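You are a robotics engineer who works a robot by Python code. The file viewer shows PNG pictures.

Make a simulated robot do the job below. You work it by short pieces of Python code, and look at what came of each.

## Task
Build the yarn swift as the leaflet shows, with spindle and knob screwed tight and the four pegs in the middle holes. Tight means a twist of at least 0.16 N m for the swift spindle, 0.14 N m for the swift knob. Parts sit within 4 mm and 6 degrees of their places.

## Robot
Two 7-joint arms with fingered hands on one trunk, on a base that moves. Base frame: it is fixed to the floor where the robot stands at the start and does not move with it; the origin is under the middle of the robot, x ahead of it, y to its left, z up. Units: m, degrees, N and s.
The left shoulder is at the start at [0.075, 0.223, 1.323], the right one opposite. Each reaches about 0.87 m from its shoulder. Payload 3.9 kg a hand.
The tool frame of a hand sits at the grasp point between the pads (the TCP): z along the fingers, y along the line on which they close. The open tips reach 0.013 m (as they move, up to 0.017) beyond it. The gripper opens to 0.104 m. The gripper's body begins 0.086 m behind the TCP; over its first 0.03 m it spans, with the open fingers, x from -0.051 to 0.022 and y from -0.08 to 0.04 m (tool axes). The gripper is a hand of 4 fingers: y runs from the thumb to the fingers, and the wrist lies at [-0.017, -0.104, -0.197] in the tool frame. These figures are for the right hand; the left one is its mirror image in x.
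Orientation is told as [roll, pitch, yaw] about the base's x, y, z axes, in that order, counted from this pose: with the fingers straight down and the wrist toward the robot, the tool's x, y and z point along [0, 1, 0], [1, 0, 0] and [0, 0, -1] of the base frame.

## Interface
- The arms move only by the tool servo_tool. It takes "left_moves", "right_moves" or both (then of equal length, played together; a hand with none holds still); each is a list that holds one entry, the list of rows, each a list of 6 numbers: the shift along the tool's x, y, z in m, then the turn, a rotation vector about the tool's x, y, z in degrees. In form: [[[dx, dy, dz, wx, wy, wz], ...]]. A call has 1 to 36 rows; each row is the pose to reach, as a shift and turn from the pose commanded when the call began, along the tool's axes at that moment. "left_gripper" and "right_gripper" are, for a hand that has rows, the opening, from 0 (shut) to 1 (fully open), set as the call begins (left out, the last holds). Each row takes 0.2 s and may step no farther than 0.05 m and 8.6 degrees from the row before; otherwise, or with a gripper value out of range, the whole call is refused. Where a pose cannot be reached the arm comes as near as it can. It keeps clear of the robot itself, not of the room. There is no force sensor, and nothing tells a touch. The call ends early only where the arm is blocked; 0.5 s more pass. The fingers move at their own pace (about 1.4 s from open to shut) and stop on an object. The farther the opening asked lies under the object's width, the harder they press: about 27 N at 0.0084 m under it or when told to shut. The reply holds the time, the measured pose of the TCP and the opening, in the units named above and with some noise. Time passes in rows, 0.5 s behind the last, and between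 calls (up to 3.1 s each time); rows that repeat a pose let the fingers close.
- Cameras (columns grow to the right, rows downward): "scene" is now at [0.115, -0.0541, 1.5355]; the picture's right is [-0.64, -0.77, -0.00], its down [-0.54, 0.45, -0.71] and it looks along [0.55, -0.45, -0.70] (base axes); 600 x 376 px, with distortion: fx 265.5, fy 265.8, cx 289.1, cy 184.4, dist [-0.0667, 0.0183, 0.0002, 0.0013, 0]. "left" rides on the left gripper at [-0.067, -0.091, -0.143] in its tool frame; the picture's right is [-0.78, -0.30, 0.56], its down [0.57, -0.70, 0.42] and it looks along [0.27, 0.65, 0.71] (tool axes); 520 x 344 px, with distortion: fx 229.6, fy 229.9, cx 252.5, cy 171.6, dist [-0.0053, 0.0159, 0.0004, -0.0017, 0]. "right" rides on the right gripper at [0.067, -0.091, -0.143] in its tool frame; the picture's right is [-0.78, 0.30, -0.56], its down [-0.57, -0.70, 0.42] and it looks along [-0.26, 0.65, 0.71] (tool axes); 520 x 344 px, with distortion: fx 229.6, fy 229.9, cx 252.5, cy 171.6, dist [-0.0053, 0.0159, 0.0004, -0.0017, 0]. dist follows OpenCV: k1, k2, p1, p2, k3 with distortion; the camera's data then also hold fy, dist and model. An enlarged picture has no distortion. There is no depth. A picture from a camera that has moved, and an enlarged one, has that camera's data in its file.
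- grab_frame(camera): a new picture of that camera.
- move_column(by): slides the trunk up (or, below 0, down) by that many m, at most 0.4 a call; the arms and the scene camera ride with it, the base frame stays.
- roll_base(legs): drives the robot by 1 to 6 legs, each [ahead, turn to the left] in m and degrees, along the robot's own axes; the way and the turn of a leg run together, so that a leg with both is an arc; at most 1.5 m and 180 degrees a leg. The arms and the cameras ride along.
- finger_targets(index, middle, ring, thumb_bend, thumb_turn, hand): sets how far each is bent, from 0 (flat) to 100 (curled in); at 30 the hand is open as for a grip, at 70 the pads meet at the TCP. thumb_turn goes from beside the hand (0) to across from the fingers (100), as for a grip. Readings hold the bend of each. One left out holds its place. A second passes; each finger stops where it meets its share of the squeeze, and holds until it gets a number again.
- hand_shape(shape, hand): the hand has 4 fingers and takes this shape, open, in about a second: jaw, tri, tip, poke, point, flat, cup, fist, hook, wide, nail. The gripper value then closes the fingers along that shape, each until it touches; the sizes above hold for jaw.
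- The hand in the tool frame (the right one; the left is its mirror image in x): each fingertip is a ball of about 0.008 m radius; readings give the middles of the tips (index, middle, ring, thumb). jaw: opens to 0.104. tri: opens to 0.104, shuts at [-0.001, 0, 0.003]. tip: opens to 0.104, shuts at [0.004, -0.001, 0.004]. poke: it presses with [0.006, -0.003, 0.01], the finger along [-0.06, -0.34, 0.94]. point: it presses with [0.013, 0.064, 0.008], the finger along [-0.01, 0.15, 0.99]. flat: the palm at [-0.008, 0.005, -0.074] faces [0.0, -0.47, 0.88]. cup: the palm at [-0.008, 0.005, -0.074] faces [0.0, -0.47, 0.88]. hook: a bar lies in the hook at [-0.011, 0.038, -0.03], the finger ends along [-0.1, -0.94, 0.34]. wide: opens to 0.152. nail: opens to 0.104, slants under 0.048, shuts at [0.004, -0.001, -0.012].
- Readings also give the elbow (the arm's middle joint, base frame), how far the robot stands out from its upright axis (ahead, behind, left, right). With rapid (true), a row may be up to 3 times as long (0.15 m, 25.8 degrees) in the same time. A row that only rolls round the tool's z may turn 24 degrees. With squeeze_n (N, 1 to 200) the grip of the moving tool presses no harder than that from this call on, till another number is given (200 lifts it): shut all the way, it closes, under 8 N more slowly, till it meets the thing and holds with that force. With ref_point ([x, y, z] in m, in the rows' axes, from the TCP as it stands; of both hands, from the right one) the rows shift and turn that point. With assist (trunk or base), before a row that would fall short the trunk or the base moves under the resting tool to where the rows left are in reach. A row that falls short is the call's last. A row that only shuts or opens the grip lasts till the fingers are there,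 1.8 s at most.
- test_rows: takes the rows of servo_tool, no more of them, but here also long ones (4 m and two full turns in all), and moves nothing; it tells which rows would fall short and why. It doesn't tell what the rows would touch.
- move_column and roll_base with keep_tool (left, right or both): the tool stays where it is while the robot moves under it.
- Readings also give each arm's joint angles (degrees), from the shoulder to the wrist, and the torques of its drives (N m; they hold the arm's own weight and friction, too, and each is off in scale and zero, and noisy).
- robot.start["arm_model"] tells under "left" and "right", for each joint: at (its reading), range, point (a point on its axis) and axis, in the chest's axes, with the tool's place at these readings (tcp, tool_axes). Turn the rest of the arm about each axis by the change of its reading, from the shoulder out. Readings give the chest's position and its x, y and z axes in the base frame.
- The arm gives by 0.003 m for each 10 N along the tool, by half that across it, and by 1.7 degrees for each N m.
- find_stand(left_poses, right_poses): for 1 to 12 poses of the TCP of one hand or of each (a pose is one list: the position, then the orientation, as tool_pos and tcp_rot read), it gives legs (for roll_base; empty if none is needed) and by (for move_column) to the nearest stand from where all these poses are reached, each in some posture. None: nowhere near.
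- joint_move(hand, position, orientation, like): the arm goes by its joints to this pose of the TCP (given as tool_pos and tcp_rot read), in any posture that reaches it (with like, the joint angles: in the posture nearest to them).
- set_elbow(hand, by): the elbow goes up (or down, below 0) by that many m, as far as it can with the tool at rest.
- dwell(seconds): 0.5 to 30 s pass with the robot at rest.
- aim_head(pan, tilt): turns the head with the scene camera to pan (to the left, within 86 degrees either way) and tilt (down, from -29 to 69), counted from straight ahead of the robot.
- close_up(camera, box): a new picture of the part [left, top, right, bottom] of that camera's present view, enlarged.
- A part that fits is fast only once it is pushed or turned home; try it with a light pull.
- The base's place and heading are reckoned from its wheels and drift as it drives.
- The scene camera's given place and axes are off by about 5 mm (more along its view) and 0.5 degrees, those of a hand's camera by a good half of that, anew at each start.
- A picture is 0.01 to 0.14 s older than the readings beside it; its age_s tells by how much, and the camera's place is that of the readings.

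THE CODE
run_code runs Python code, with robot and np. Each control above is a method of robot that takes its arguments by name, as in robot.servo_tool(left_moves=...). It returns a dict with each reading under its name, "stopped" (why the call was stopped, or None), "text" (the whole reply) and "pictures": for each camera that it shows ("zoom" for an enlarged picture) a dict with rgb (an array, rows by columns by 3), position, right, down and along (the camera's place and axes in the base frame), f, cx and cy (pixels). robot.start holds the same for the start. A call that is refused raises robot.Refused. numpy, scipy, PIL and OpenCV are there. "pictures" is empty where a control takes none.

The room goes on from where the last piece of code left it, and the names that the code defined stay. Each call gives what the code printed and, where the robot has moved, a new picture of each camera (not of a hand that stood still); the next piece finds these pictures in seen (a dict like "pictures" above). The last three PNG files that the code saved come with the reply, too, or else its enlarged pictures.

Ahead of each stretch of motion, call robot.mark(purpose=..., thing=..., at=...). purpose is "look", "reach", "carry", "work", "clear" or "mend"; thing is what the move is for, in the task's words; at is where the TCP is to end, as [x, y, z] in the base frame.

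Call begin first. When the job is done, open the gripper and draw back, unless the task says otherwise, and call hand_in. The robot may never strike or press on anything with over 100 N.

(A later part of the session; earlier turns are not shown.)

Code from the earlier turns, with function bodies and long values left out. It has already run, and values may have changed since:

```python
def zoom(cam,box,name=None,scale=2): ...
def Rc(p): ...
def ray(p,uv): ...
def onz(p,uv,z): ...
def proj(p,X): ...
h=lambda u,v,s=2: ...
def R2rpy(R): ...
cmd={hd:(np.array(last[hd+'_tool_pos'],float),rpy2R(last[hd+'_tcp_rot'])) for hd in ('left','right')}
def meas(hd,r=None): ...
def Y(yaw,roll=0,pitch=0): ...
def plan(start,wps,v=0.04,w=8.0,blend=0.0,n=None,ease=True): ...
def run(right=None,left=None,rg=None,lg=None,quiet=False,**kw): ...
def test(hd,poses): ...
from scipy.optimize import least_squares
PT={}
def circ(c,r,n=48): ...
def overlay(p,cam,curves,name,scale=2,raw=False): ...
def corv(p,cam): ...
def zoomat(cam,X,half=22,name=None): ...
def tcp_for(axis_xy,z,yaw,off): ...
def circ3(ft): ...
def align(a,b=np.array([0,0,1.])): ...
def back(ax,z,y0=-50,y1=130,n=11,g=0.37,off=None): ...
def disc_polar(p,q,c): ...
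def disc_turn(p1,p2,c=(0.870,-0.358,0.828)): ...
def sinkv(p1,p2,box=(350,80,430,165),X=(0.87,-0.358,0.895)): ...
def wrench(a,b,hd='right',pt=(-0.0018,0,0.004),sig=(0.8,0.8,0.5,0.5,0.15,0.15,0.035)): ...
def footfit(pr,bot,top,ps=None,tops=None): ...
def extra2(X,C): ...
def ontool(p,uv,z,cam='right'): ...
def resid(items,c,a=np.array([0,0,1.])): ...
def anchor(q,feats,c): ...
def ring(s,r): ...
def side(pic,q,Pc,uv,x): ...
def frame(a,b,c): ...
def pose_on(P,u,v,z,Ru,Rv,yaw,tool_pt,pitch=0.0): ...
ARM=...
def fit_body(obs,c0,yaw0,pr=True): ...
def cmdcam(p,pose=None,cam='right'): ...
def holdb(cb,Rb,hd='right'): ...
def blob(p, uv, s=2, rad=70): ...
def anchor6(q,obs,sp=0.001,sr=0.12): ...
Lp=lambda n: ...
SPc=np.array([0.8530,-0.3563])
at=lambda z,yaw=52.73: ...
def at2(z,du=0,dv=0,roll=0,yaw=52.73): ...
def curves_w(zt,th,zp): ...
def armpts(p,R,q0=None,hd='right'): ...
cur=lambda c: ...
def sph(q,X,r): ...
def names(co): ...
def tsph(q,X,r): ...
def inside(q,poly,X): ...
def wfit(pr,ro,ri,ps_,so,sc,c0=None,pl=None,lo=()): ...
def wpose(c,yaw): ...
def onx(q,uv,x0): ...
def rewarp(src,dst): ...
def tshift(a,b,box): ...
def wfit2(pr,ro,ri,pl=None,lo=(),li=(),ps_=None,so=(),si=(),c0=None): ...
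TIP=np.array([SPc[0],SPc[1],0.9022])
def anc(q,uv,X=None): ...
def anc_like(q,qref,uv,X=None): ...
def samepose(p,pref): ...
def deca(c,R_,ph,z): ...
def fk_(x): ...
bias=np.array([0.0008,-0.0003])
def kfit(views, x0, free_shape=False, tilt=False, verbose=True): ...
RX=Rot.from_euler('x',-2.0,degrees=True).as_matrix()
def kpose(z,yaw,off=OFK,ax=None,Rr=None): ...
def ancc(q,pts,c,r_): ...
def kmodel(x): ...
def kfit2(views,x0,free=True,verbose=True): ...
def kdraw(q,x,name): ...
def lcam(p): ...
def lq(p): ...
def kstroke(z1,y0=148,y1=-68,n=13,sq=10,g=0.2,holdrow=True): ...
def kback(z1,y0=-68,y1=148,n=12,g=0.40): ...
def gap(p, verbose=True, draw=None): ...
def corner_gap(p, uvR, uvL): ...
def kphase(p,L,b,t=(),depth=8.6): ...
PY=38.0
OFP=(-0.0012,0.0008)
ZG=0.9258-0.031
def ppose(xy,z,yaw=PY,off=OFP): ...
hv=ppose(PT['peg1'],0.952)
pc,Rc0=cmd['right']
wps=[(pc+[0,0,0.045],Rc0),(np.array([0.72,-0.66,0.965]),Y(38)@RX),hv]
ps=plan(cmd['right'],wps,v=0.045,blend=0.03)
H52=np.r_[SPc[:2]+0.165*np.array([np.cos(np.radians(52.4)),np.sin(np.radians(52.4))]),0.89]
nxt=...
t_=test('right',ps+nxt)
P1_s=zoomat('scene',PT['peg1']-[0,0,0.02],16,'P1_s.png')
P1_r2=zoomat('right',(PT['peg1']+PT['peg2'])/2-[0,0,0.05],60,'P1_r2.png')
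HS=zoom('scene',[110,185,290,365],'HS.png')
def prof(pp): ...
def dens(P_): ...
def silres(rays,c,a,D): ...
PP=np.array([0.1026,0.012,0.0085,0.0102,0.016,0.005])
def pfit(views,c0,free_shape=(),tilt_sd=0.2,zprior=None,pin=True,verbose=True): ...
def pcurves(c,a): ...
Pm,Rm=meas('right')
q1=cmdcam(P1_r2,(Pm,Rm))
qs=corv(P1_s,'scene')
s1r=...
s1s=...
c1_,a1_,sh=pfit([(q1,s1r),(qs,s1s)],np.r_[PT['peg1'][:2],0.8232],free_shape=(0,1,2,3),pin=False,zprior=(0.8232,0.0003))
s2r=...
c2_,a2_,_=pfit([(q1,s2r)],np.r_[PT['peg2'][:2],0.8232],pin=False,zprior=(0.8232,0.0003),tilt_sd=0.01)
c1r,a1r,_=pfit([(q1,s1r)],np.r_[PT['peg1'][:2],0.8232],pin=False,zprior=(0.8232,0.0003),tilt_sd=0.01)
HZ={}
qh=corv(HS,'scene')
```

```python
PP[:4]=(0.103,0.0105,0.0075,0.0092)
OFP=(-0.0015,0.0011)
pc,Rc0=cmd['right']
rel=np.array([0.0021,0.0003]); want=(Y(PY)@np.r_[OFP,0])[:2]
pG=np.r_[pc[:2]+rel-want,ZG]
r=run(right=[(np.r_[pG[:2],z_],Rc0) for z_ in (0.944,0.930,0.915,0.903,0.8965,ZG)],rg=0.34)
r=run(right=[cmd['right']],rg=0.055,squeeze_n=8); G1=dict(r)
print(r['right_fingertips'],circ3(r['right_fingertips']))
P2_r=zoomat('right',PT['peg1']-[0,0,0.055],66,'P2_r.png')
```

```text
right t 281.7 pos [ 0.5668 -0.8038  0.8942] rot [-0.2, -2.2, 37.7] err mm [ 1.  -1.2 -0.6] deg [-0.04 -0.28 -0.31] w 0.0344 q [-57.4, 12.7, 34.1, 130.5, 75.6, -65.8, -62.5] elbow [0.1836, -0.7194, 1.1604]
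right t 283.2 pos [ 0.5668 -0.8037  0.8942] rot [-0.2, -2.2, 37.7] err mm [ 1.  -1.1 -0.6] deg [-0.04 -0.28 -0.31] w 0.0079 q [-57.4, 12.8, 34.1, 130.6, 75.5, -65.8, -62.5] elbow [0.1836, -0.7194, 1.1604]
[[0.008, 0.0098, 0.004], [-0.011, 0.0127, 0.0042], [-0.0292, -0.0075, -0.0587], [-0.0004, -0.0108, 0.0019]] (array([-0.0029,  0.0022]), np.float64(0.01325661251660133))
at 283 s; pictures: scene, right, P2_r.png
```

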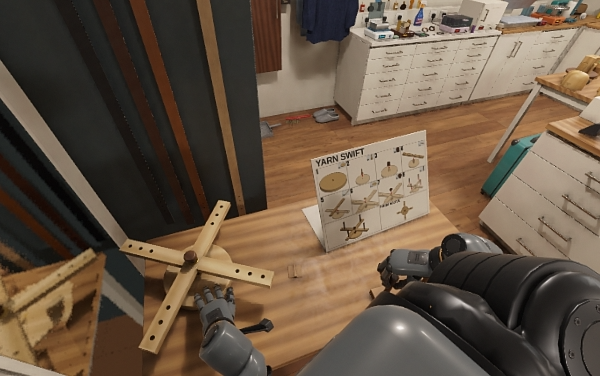

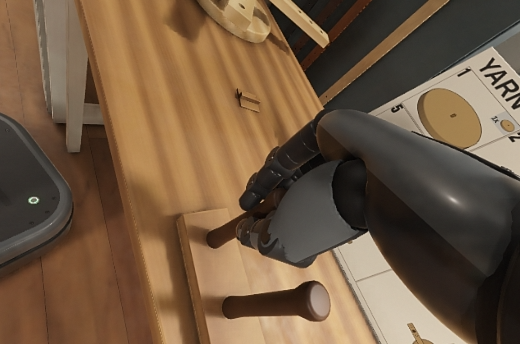

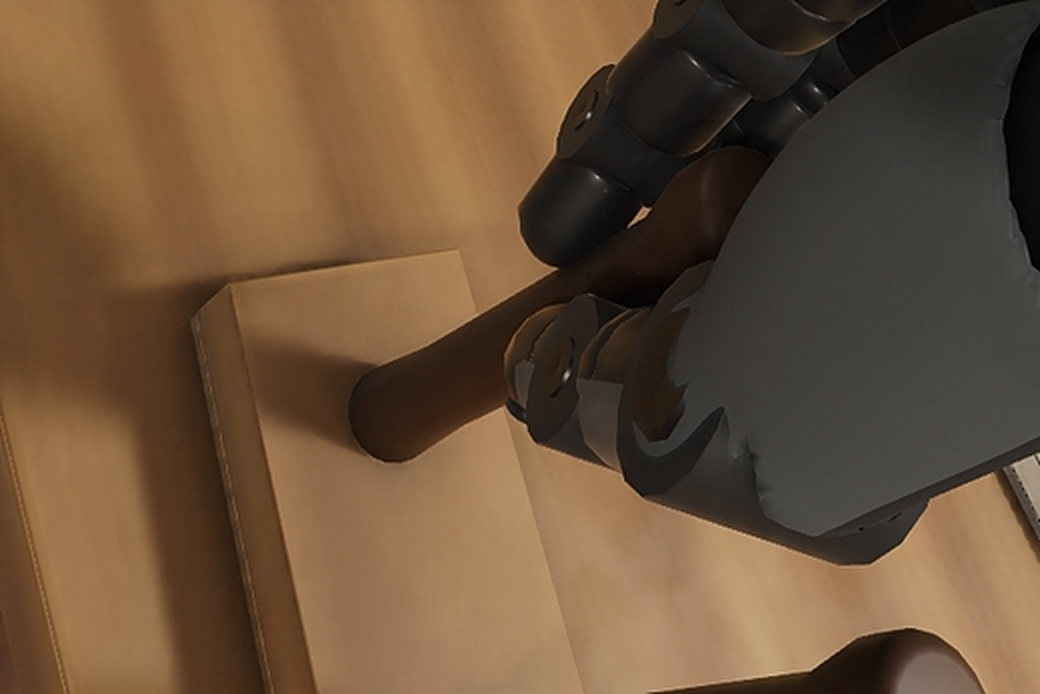

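```python
robot.mark(purpose='carry',thing='peg',at=[float(HZ['52'][0]),float(HZ['52'][1]),0.962])
r=run(right=[(pG+[0,0,dz],Rc0) for dz in (0.004,0.012,0.022,0.033)])
print(r['right_fingertips'],r['right_grip_width'])
P3_r=zoomat('right',PT['peg1']-[0,0,0.04],62,'P3_r.png')
```

```text
right t 284.5 pos [ 0.5665 -0.8033  0.9272] rot [-0.2, -2.2, 37.7] err mm [ 0.7 -0.7 -0.6] deg [-0.04 -0.28 -0.31] w 0.0084 q [-59.4, 13.4, 37.5, 135.2, 78.0, -68.0, -59.3] elbow [0.1769, -0.7253, 1.1706]
[[0.008, 0.0098, 0.004], [-0.011, 0.0127, 0.0042], [-0.03, -0.0045, -0.0626], [0.0008, -0.0119, 0.0016]] 0.0084
at 285 s; pictures: scene, right, P3_r.png
```

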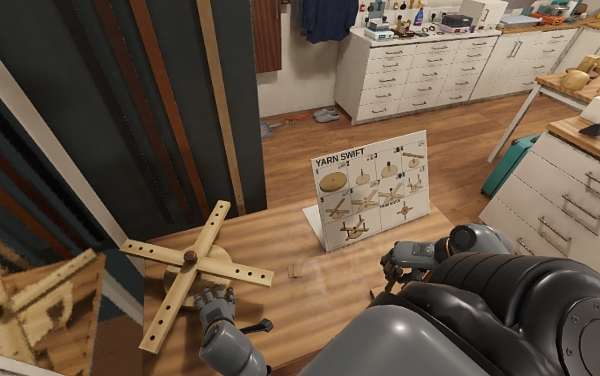

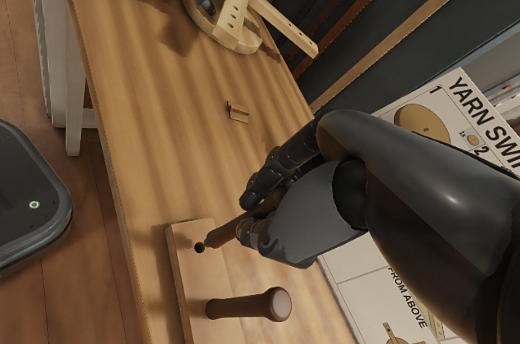

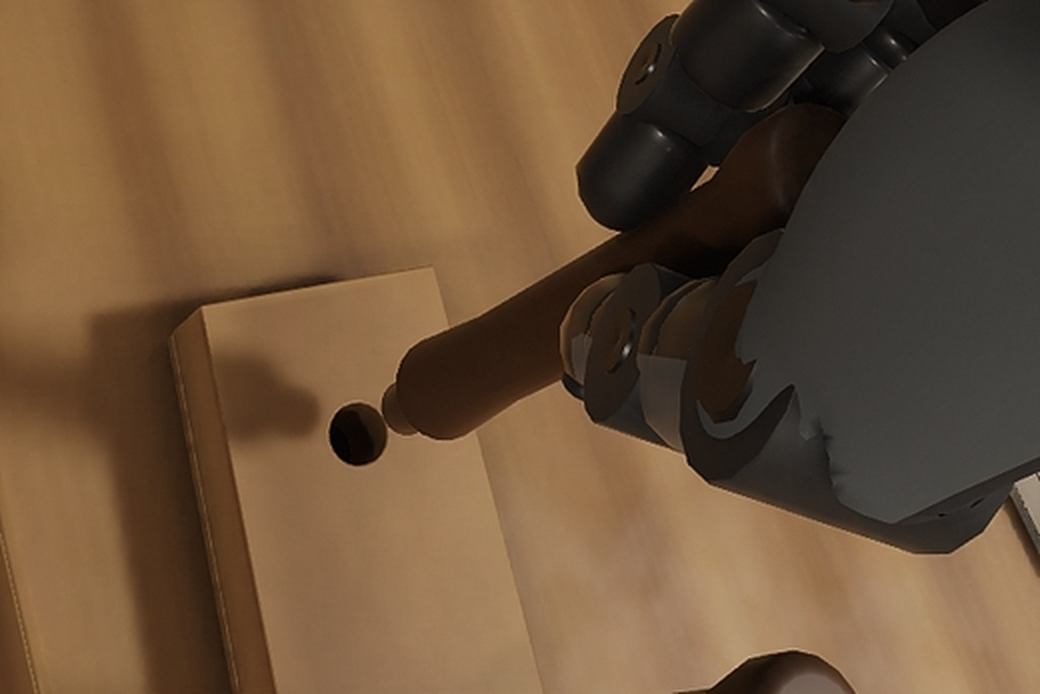

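```python
Pm,Rm=meas('right'); q1=cmdcam(P3_r,(Pm,Rm))
s3=[(397,378),(405,355),(425,338),(455,326),(500,304),(560,268),(610,238),(690,198),(735,147),(770,116),(805,103),(550,384),(505,409),(470,432),(445,439),(420,431),(382,408),(386,390),(390,427),(405,434)]
cF,aF,sh=pfit([(q1,s3)],Pm-[0,0,0.0712],free_shape=(4,5),zprior=(Pm[2]-0.0712,0.0004))
print('foot in tool',np.round(Rm.T@(cF-Pm)*1000,1),'axis in tool',np.round(np.degrees(Rm.T@aF)[:2],1))
PP[4:]=sh
overlay(q1,'right',pcurves(cF,aF),'o1.png',raw=True)
hb=blob(P3_r,(358,434),rad=50); print('holder hole',onz(q1,hb,0.8232),np.linalg.norm(onz(q1,h(358,403),0.8232)-onz(q1,h(358,466),0.8232)))
```

```text
foot [ 0.5695 -0.8038  0.856 ] +- [0.43 0.14 0.4 ] tilt [ 0.78 -0.23] +- [0.48 0.13] shape [0.0163 0.005 ] 
 res [ 0.3 -0.1 -0.6 -0.6 -0.2  0.1  0.3 -2.7  0.3  0.1  0.1 -0.2 -0.3 -0.7 -0.3  0.1 -0.1 -0.1  0.2 -0.1  0.1 -0.  -0.1]
foot in tool [-2.  -0.7 71.3] axis in tool [-0.9  2.7]
holder hole [ 0.5669 -0.804   0.8232] 0.011733144432804871
at 285 s; pictures: o1.png
```

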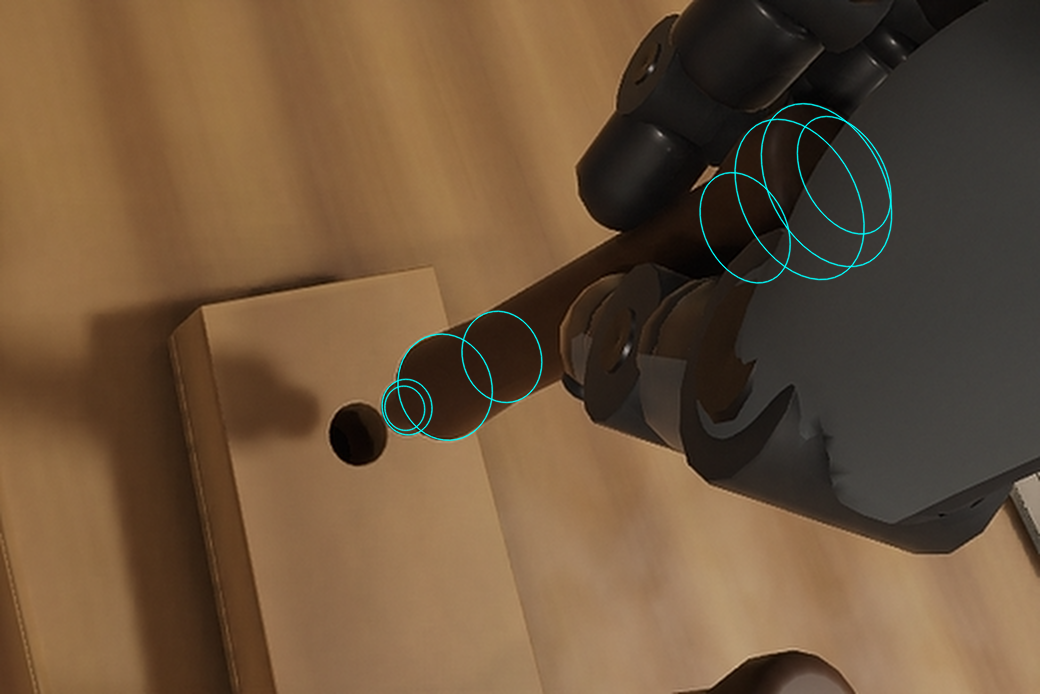

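```python
def inhand(cF,aF):
    Pm,Rm=meas('right'); return Rm.T@(cF-Pm),Rm.T@aF
def pegpose(Hh,foot,yaw):
    o_,n_=Hh; Ry=Y(yaw); Rr=align(Ry@n_)@Ry; return (np.array(foot,float)-Rr@o_-np.array([0.0008,-0.0004,0.0005]),Rr)
HP=inhand(cF,aF); HP=(HP[0],HP[1]+np.radians([0.3,-0.3,0]))
hv=pegpose(HP,HZ['52']+[0,0,0.016+0.006],45)
wps=[(pG+[0.02,0.02,0.055],Rc0),(np.array([0.70,-0.68,0.995]),Y(45)@RX),(np.array([0.80,-0.52,1.03]),hv[1]),(np.r_[hv[0][:2]-[0.01,0.02],1.025],hv[1]),hv]
ps=plan(cmd['right'],wps,v=0.045,blend=0.03);print(len(ps),hv[0],R2rpy(hv[1]))
t_=test('right',ps+[(hv[0]-[0,0,0.028],hv[1])])
if 'every row' in t_['text']:
    r=run(right=ps); PF=dict(r)
    print(r['right_fingertips'],r['right_grip_width'])
    X_=HZ['52']+[0,0,0.02]
    P4_r=zoomat('right',X_+[0,0,0.02],56,'P4_r.png');P4_s=zoomat('scene',X_,16,'P4_s.png');P4_l=zoomat('left',X_,26,'P4_l.png')
```

```text
18 [ 0.9515 -0.2258  0.983 ] [-0.564  -2.3754 45.0117]
every row is in reach
right fingertips at the last pose, as now bent (base frame): [[0.954, -0.214, 0.952], [0.969, -0.226, 0.952], [0.968, -0.253, 1.019], [0.944, -0.235, 0.953]]
right t 288.8 pos [ 0.9511 -0.2272  0.9845] rot [-0.7, -2.6, 44.7] err mm [-0.4 -1.4  1.5] deg [ 0.06 -0.26 -0.32] w 0.0076 q [45.4, 12.2, -39.4, 72.0, 26.9, -60.3, 17.0] elbow [0.6413, -0.5682, 1.1382]
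[[0.008, 0.0098, 0.004], [-0.0104, 0.0121, 0.0027], [-0.03, -0.0045, -0.0626], [0.0001, -0.0107, 0.0021]] 0.0076
at 289 s; pictures: scene, right, P4_r.png, P4_s.png, P4_l.png
```

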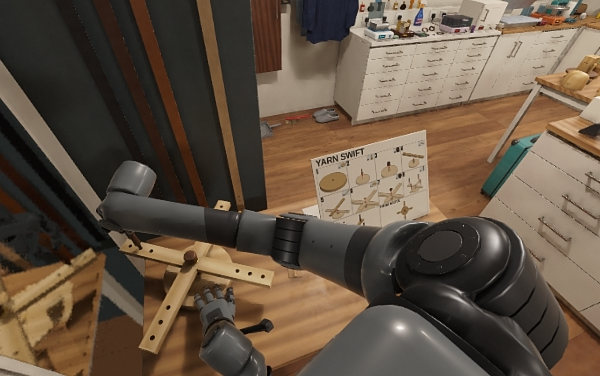

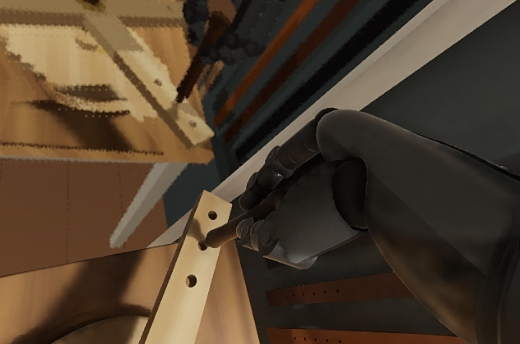

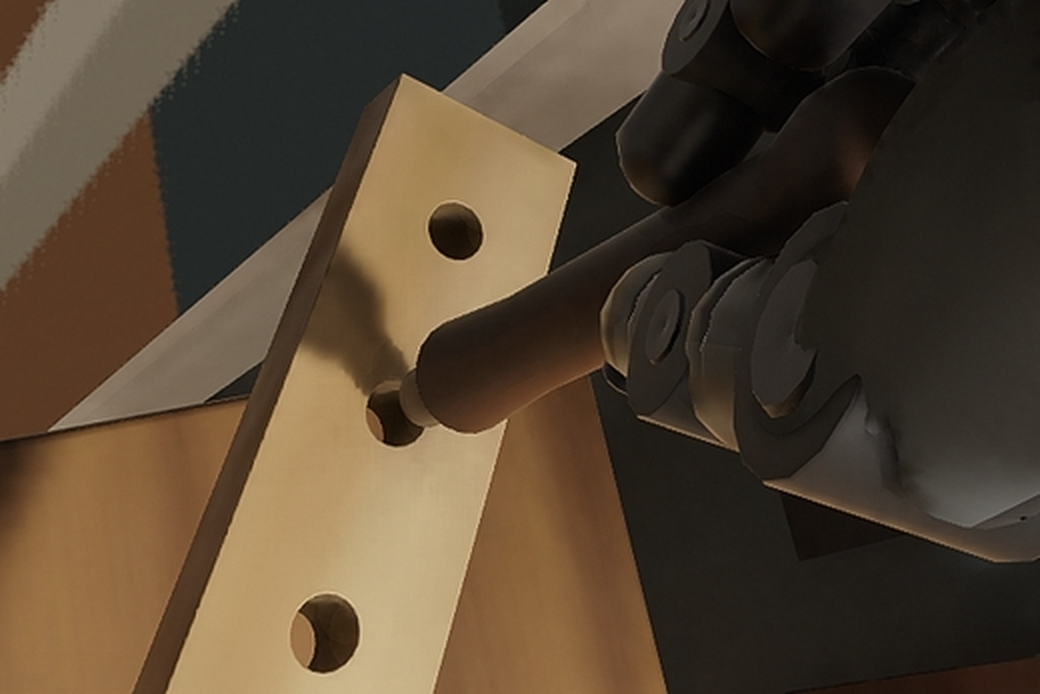

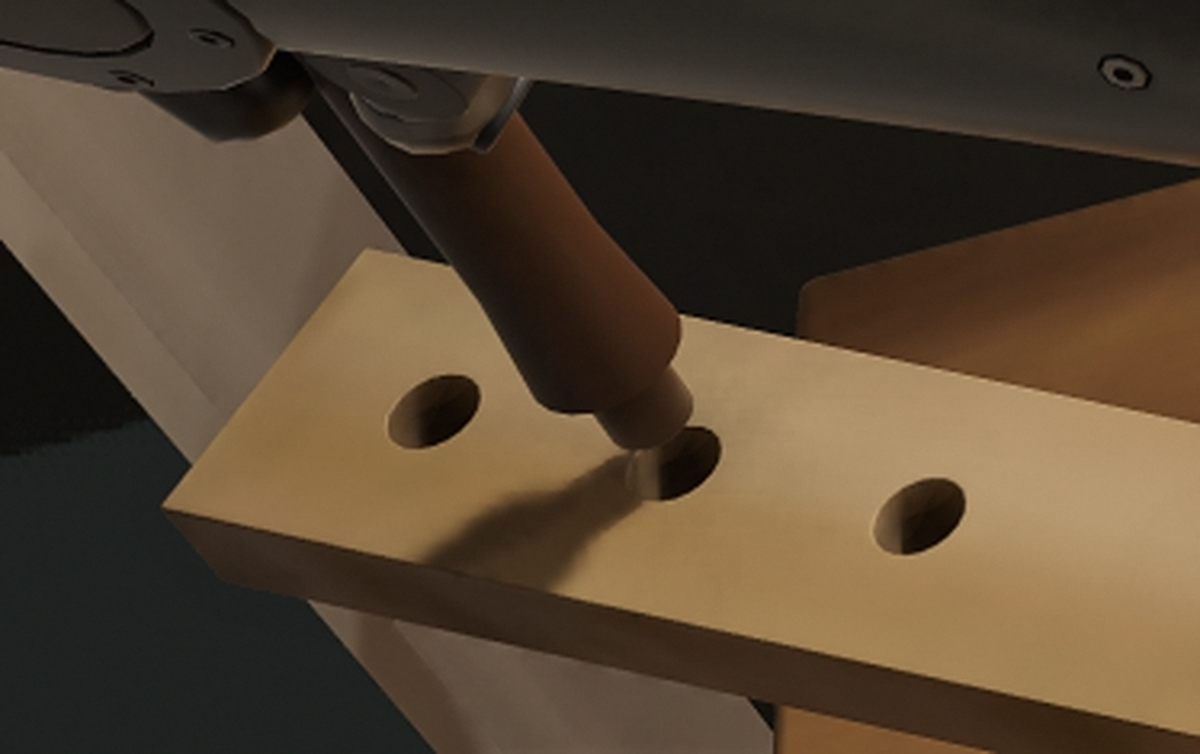

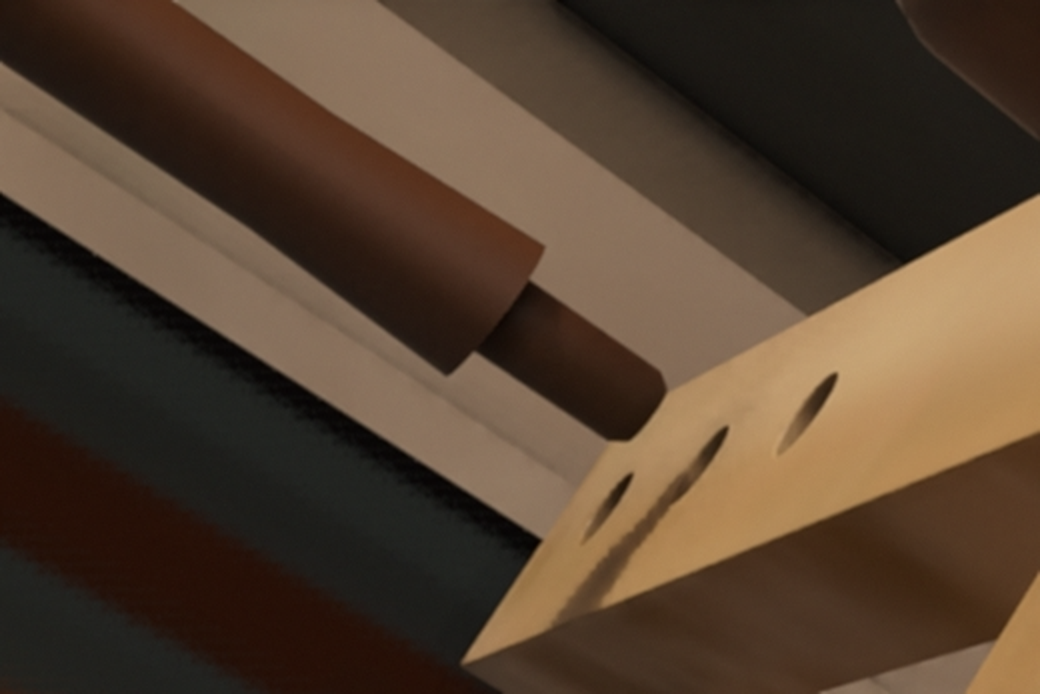

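```python
print({k:v_ for k,v_ in ARM.items() if k.startswith('h')})
def holes(nm):
    d=HZ[nm]-TIP;d[2]=0;d/=np.linalg.norm(d); return {'i':HZ[nm]-0.03*d,'m':HZ[nm],'o':HZ[nm]+0.03*d}
def anch(q,nm,obs,p=None):
    Hs=holes(nm); pts={k:(blob(p,uv,rad=60) if p is not None else np.array(h(*uv))) for k,uv in obs.items()}
    def mk(x):
        d=dict(q); d['position']=np.array(q['position'])+x[0]*np.array(q['right'])+x[1]*np.array(q['down']); return d
    f=lambda x:np.concatenate([proj(mk(x),Hs[k])-u for k,u in pts.items()])
    s=least_squares(f,[0,0],x_scale=1e-3); print('anchor',np.round(s.x*1000,2),'res',np.round(f(s.x),1)); return mk(s.x)
q1=anch(cmdcam(P4_r,meas('right')),'52',{'o':(455,230),'i':(325,633)})
q2=anch(corv(P4_s,'scene'),'52',{'o':(434,411),'i':(920,516)})
q3=anch(corv(P4_l,'left'),'52',{'o':(607,508),'i':(807,413)})
sr=[(416,372),(425,340),(445,322),(490,305),(560,268),(620,234),(720,174),(800,105),(830,78),(865,67),(590,373),(540,399),(500,423),(470,433),(445,426),(399,400),(404,380),(410,420),(425,427)]
ss=[(360,140),(440,252),(490,322),(535,395),(570,413),(680,320),(677,355),(640,277),(590,215),(530,130),(600,420),(615,440),(640,450),(675,437),(692,408),(680,380)]
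sl=[(40,94),(150,168),(240,224),(340,294),(440,367),(215,28),(300,86),(400,155),(480,206),(540,243),(530,278),(465,360),(490,362),(550,401),(600,433),(545,292),(600,329),(650,362),(664,398),(640,430)]
def report(cF,aF,nm):
    tp=cF-aF*PP[4]; print('pin tip rel hole mm',np.round((tp-HZ[nm])*1000,2),'tilt',np.round(np.degrees(aF[:2]),2),'in tool',[np.round(v_*s_,1) for v_,s_ in zip(inhand(cF,aF),(1000,57.3))]); return tp
cF,aF,sh=pfit([(q1,sr),(q2,ss),(q3,sl)],HZ['52']+[0,0,0.022],free_shape=(4,5)); PP[4:]=sh; tp=report(cF,aF,'52')
overlay(q1,'right',pcurves(cF,aF)+[circ(HZ['52'],0.0052)],'o1.png',raw=True);overlay(q2,'right',pcurves(cF,aF)+[circ(HZ['52'],0.0052)],'o2.png',raw=True);overlay(q3,'right',pcurves(cF,aF)+[circ(HZ['52'],0.0052)],'o3.png',raw=True)
```

```text
{'h1': (0, 0.2, 0), 'h2': (0, 0.165, 0), 'h3': (0, 0.13, 0), 'h4': (0, -0.13, 0), 'h5': (0, -0.165, 0), 'h6': (0, -0.2, 0)}
anchor [ 3.16 -3.21] res [ -4.8  17.2   4.1 -14.7]
anchor [-0.48 -0.49] res [ 18.5   3.2 -18.3  -3.1]
anchor [-0.1   1.32] res [ 8.7 -4.2 -7.7  3.7]
foot [ 1.0228 -0.169   0.9257] +- [88.98 57.42  6.1 ] tilt [627.07 397.06] +- [916.11 587.14] shape [0.0855 0.0223] 
 res [ -2.1 -18.  -47.1 -43.4 -27.2 -13.   10.1  22.8  27.8  41.9  13.6   1.3   5.9  11.3  12.   11.8   3.8  16.1  15.6 -24.6 -39.7 -49.2 -33.1 -15.2
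  11.4  12.5   0.1   5.   16.8  -3.6   6.   16.3  24.7  24.9  16.5  10.6 -23.3 -50.4 -59.6 -51.7  12.8  -1.   -4.6  -1.7   2.8  -8.5 -43.1 -35.3
 -17.3  -0.5  -7.1   4.2  17.3  20.1  12.1  54.7  34.7]
pin tip rel hole mm [-5.06 11.8  28.77] tilt [48.26 30.56] in tool [array([-8.4, 89.1, 63.1]), array([-12.2,  55.9,  -1.7])]
at 289 s; pictures: o1.png, o2.png, o3.png
```

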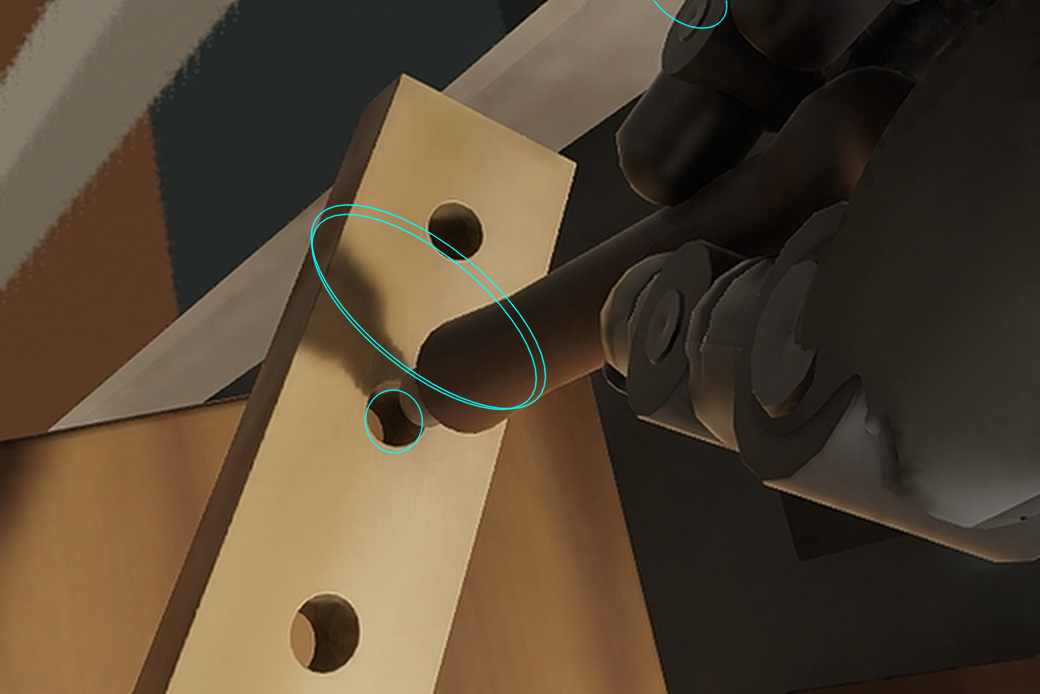

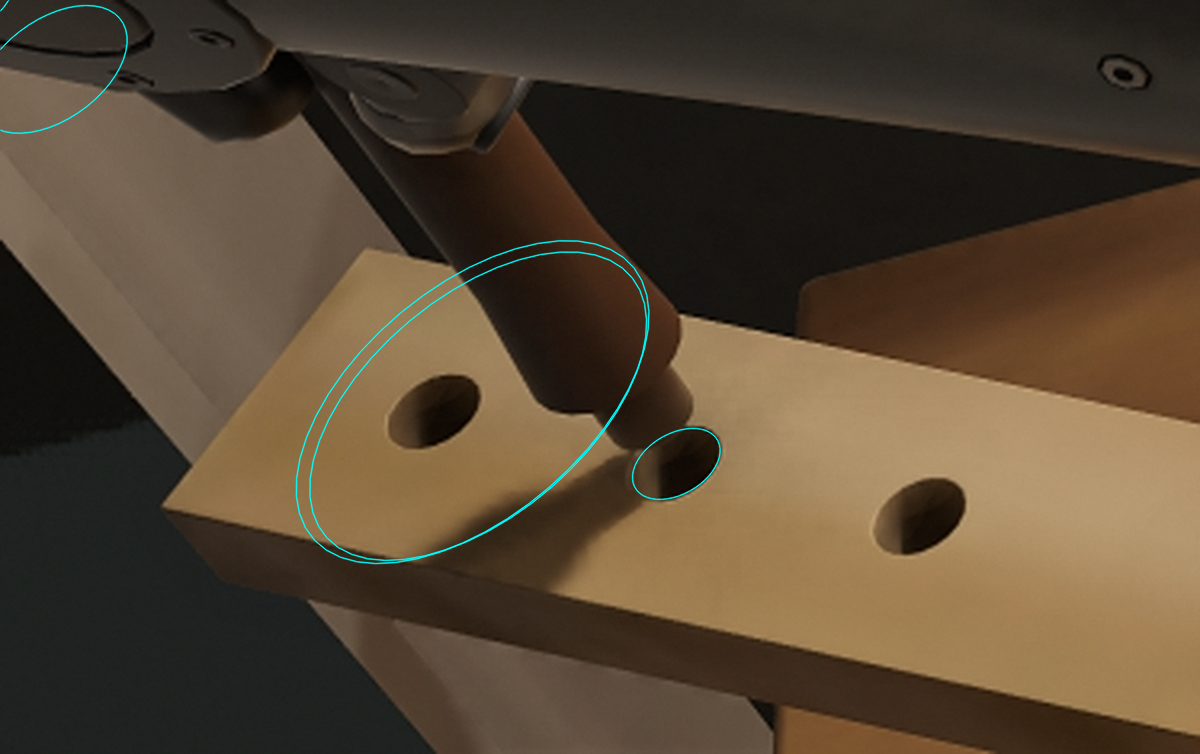

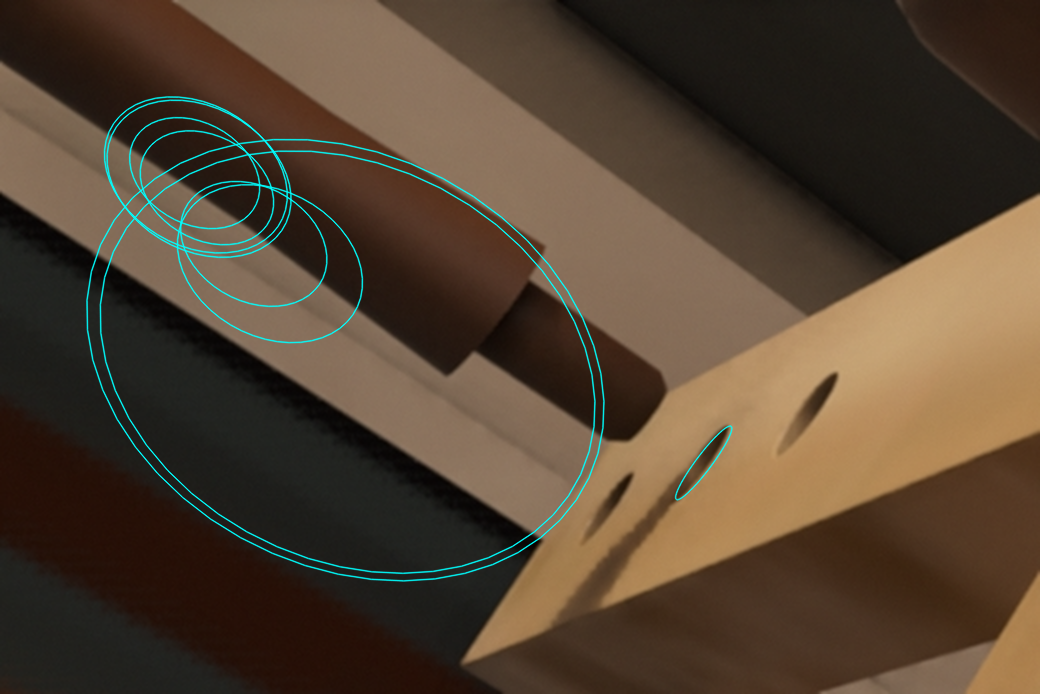

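```python
from scipy.spatial import ConvexHull
PP=np.array([0.103,0.0105,0.0075,0.0092,0.016,0.005])
def prof(pp):
    L_,rh,rs,rf,lp,rp=pp
    return np.array([[-lp,rp-0.001],[-lp+0.0017,rp],[-0.00001,rp],[0,rf],[0.0001,rf],[0.022,rs],[L_-0.019,rs],[L_-0.008,rh],[L_-0.003,rh],[L_,rh-0.003]])
_A=np.linspace(0,2*np.pi,48,endpoint=False);_C=np.stack([np.cos(_A),np.sin(_A),0*_A],1)
def pin_proj(q,X):
    c=(X-np.array(q['position']))@Rc(q).T; return np.stack([q['f']*c[:,0]/c[:,2]+q['cx'],q.get('fy',q['f'])*c[:,1]/c[:,2]+q['cy']],1)
def silres(q,U,c,a,D):
    A_=align(a).T; rings=[pin_proj(q,c+(_C*r_+[0,0,s_])@A_.T) for s_,r_ in D]; best=np.full(len(U),1e9)
    for r0,r1 in zip(rings[:-1],rings[1:]):
        eq=ConvexHull(np.vstack([r0,r1])).equations; best=np.minimum(best,(U@eq[:,:2].T+eq[:,2]).max(1))
    return best
def pfit(views,c0,free_shape=(),tilt_sd=0.2,zprior=None,pin=True,verbose=True):
    VU=[(q,np.array([h(*uv) for uv in pts])) for q,pts in views]
    def f(x):
        pp=PP.copy(); pp[list(free_shape)]=x[5:]; a=np.array([x[3],x[4],1.]);a/=np.linalg.norm(a); D=prof(pp)
        if not pin: D=D[3:]
        out=list(np.concatenate([silres(q,U,x[:3],a,D) for q,U in VU]))+[x[3]/tilt_sd,x[4]/tilt_sd]
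        if zprior: out.append((x[2]-zprior[0])/zprior[1])
        return np.array(out)
    s=least_squares(f,np.r_[c0,0,0,PP[list(free_shape)]],x_scale=[1e-3]*3+[0.01]*2+[1e-3]*len(free_shape),loss='soft_l1',max_nfev=60); sd=np.sqrt(np.diag(np.linalg.pinv(s.jac.T@s.jac)))
    a=np.array([s.x[3],s.x[4],1.]);a/=np.linalg.norm(a)
    if verbose: print('foot',s.x[:3],'+-',np.round(sd[:3]*1000,2),'tilt',np.round(np.degrees(s.x[3:5]),2),'+-',np.round(np.degrees(sd[3:5]),2),'shape',s.x[5:],'\n res',np.round(f(s.x),1))
    return s.x[:3],a,s.x[5:]
def holes(nm):
    d=HZ[nm]-TIP;d[2]=0;d/=np.linalg.norm(d); return {'i':HZ[nm]-0.035*d,'m':HZ[nm],'o':HZ[nm]+0.035*d}
q1=anch(cmdcam(P4_r,meas('right')),'52',{'o':(455,230),'i':(325,633)})
q2=anch(corv(P4_s,'scene'),'52',{'o':(434,411),'i':(920,516)})
q3=anch(corv(P4_l,'left'),'52',{'o':(607,508),'i':(807,413)})
cF,aF,sh=pfit([(q1,sr),(q2,ss),(q3,sl)],HZ['52']+[0,0,0.022],free_shape=(4,5)); tp=report(cF,aF,'52')
overlay(q1,'right',pcurves(cF,aF)+[circ(HZ['52'],0.0053)],'o1.png',raw=True);overlay(q2,'right',pcurves(cF,aF)+[circ(HZ['52'],0.0053)],'o2.png',raw=True);overlay(q3,'right',pcurves(cF,aF)+[circ(HZ['52'],0.0053)],'o3.png',raw=True)
```

```text
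anchor [ 2.76 -2.01] res [ 0.2  2.1 -0.2 -1.8]
anchor [-0.39 -0.47] res [ 1.2 -0.7 -1.2  0.7]
anchor [0.18 1.19] res [ 1.3 -0.7 -1.2  0.6]
foot [ 0.958  -0.2265  0.9128] +- [0.16 0.1  0.19] tilt [0.71 0.08] +- [0.39 0.13] shape [0.0161 0.0049] 
 res [-0.3  0.3  0.9  0.1  0.1 -0.5 -0.1 -2.   0.   0.6  0.5 -0.1 -1.2 -1.6 -1.2  0.7  0.8 -0.4 -0.8 -1.6 -0.1 -1.7 -3.2 -1.2 -0.2  1.4 -2.7 -0.1  0.3
 -1.7 -1.6  0.   0.4  1.   0.7  3.8  3.7  1.2 -1.3 -2.6 -0.8  0.2 -1.8 -2.2 -1.9  0.5  0.3  0.8  0.  -0.8 -0.9 -0.2  0.7 -0.1 -0.3  0.1  0. ]
pin tip rel hole mm [ 2.01 -0.02  6.49] tilt [0.71 0.08] in tool [array([-3.5,  2.2, 71.9]), array([ -1.1,   3.2, -57.2])]
at 289 s; pictures: o1.png, o2.png, o3.png
```

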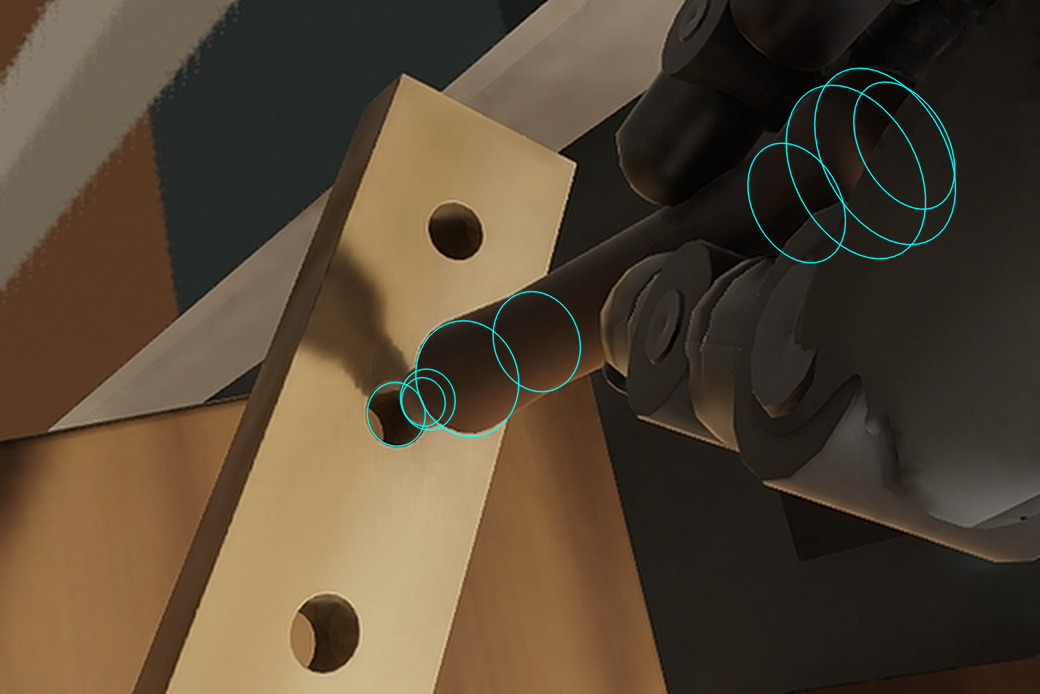

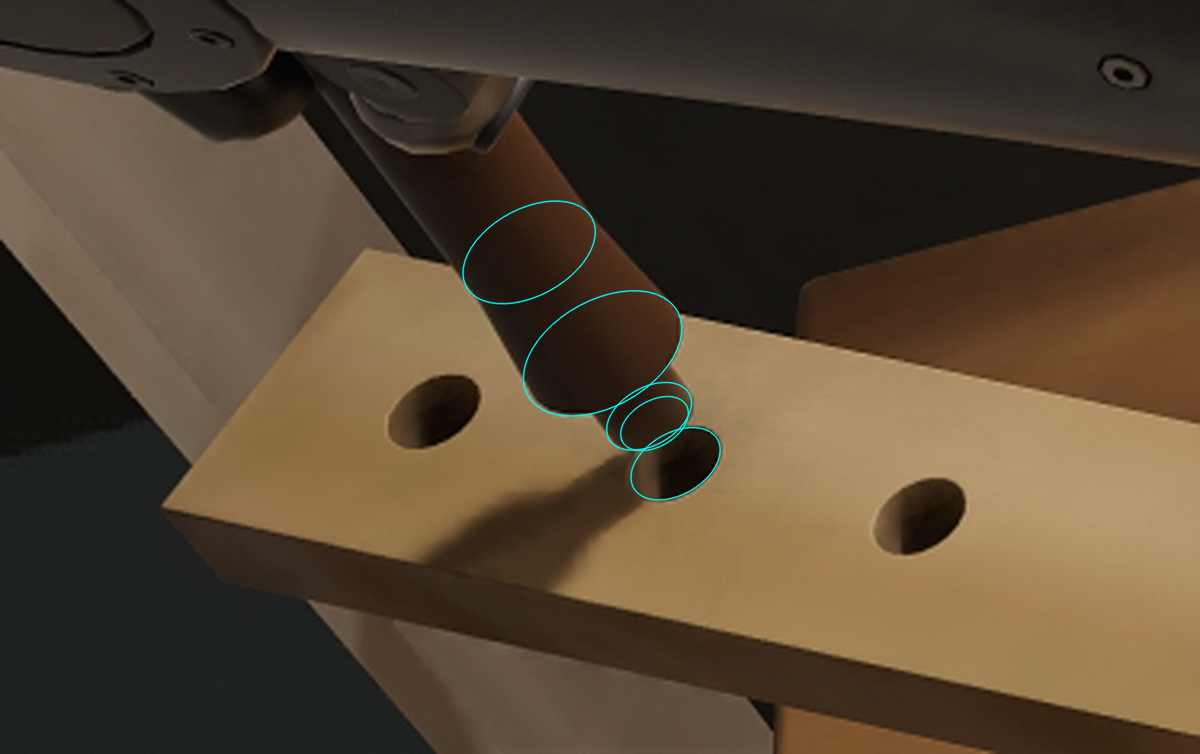

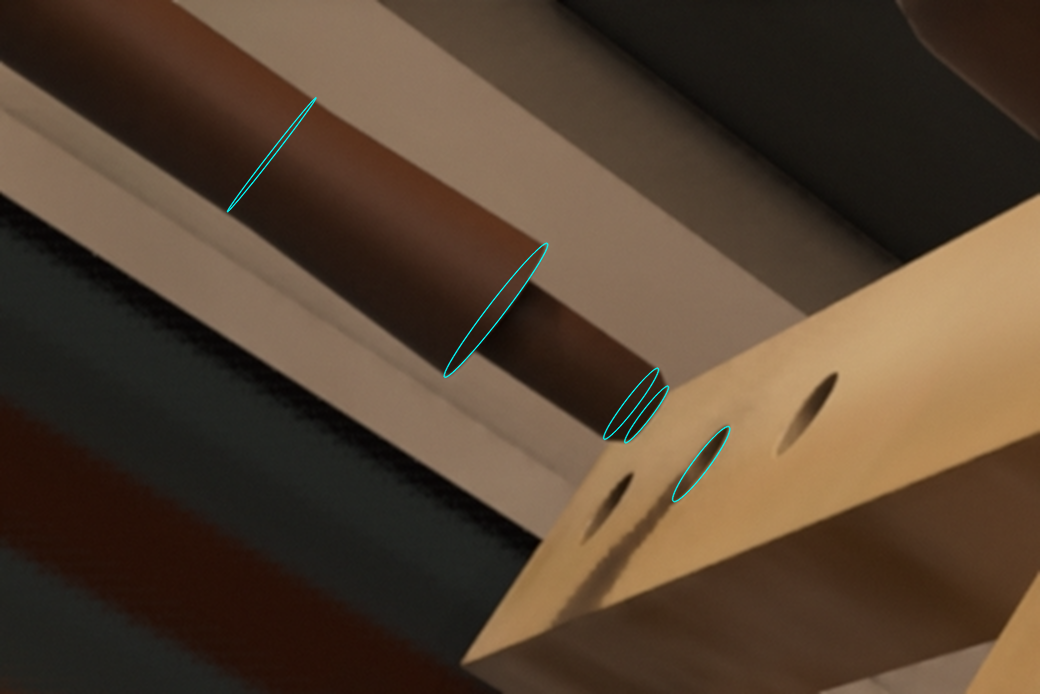

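```python
PP[3]=0.009
pc,Rc0=cmd['right']
p1=pc-np.r_[(tp-HZ['52'])[:2],0]+np.array([0.0002,0,0])
r=run(right=[(p1-[0,0,dz],Rc0) for dz in (0.002,0.005,0.009,0.0145)])
print(r['right_fingertips'],r['right_grip_width']);wrench(r,PF)
P5_l=zoomat('left',X_,26,'P5_l.png');P5_s=zoomat('scene',X_,16,'P5_s.png')
```

```text
right t 290.1 pos [ 0.9502 -0.2271  0.9697] rot [-0.6, -2.6, 44.7] err mm [ 0.5 -1.3  1.2] deg [ 0.13 -0.18 -0.31] w 0.008 q [44.6, 11.7, -39.9, 70.8, 26.3, -58.5, 16.9] elbow [0.6385, -0.5674, 1.1357]
[[0.008, 0.0098, 0.004], [-0.0113, 0.0123, 0.0039], [-0.03, -0.0051, -0.0607], [0.0004, -0.0127, 0.0031]] 0.008
dtau [-0.25  0.14 -0.22  0.26 -0.09 -0.14  0.06] 
F tool [ 0.1 -1.1 -0.7] +- [0.6 1.4 1.3] T [-0.006 -0.025  0.097] +- [0.099 0.094 0.075] res [-0.25  0.01 -0.31  0.18 -0.07  0.    0.  ]
at 290 s; pictures: scene, right, P5_l.png, P5_s.png
```

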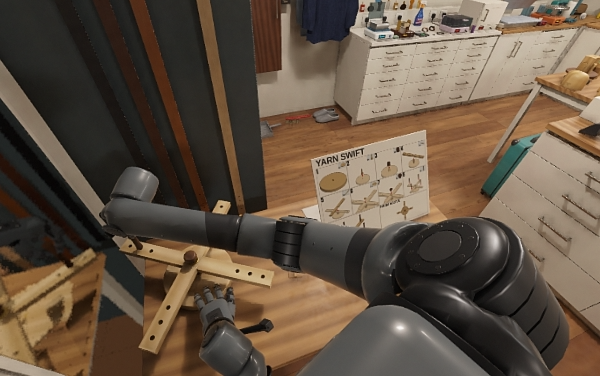

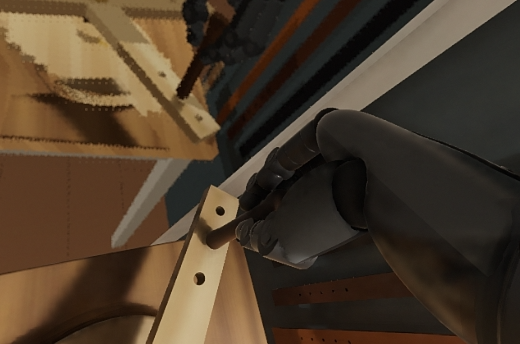

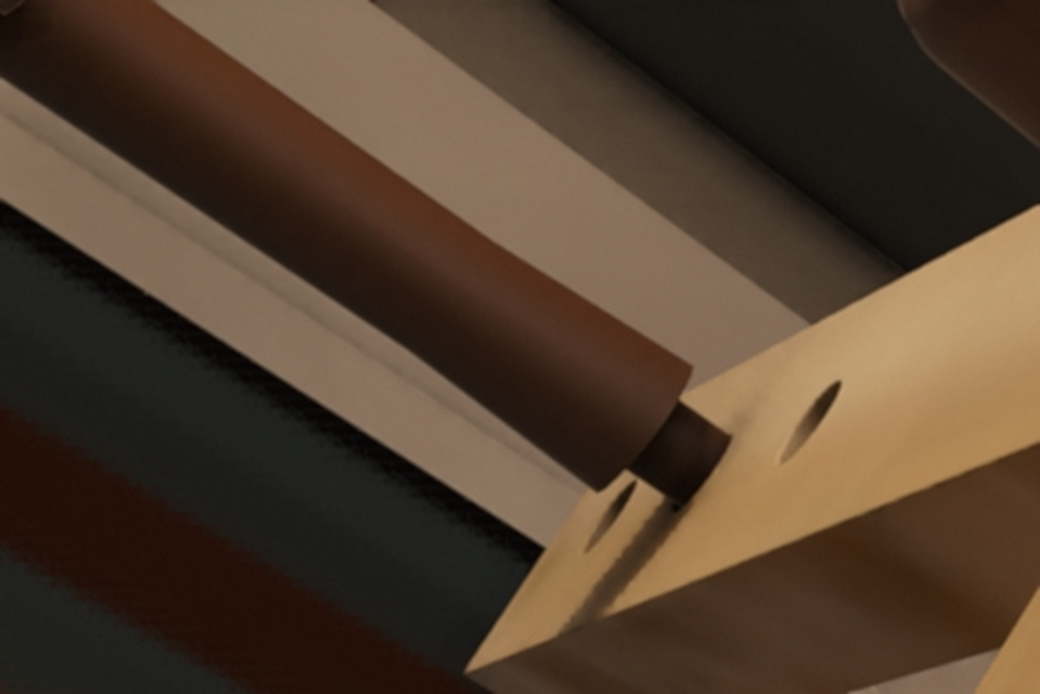

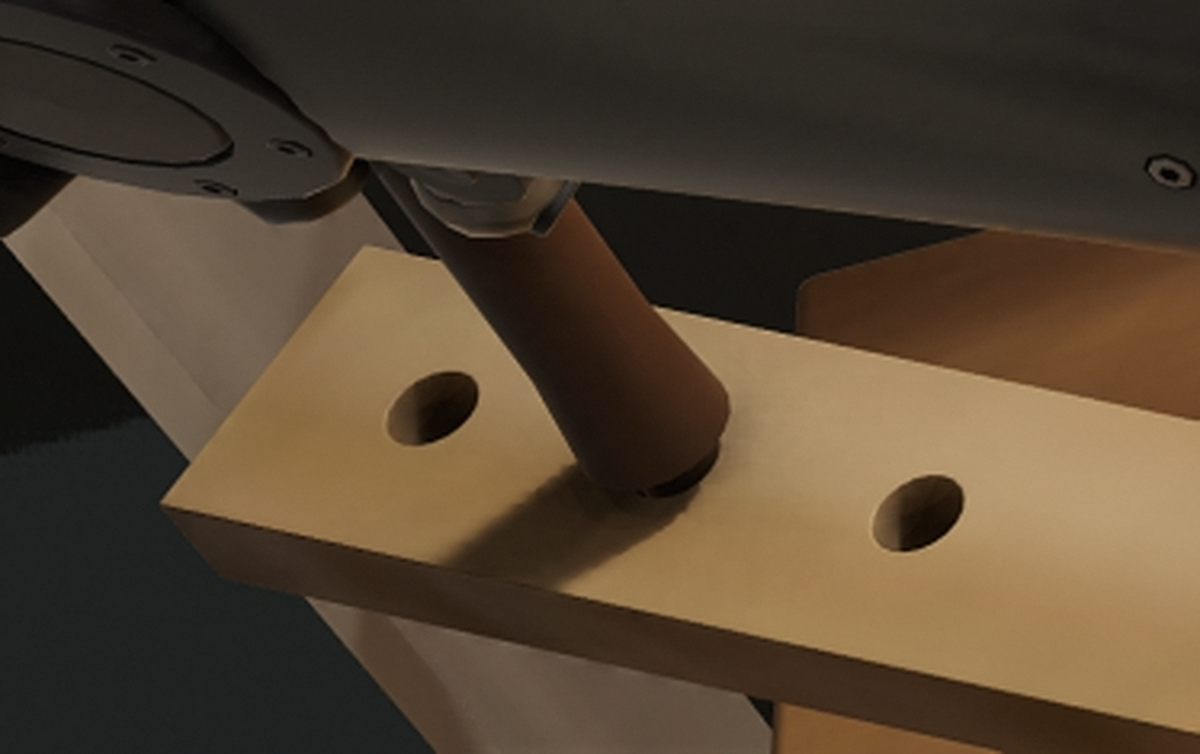

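```python
robot.mark(purpose='work',thing='peg',at=[float(x) for x in p1-[0,0,0.027]])
r=run(right=[(p1-[0,0,dz],Rc0) for dz in (0.017,0.020,0.023,0.0255)],rg=0.0,squeeze_n=18); PA=dict(r)
print(r['right_fingertips'],r['right_grip_width']);wrench(r,PF)
P6_l=zoomat('left',X_,26,'P6_l.png');P6_s=zoomat('scene',X_,16,'P6_s.png')
```

```text
right t 291.4 pos [ 0.9488 -0.2257  0.9594] rot [-0.6, -2.6, 44.7] err mm [-0.9  0.1  1.9] deg [ 0.13 -0.18 -0.31] w 0.0055 q [44.2, 11.3, -40.3, 69.3, 26.0, -57.0, 16.7] elbow [0.635, -0.5684, 1.1291]
[[0.0083, 0.0088, 0.0034], [-0.0107, 0.0109, 0.0034], [-0.0294, -0.0049, -0.0635], [-0.0004, -0.0104, 0.0012]] 0.0055
dtau [-0.55 -0.8   0.09  0.04  0.04 -0.2   0.01] 
F tool [ 0.4 -1.3 -0.5] +- [0.6 1.4 1.3] T [ 0.    -0.011  0.018] +- [0.099 0.094 0.076] res [-0.31 -0.7   0.22 -0.04 -0.05 -0.01 -0.  ]
at 291 s; pictures: scene, right, P6_l.png, P6_s.png
```

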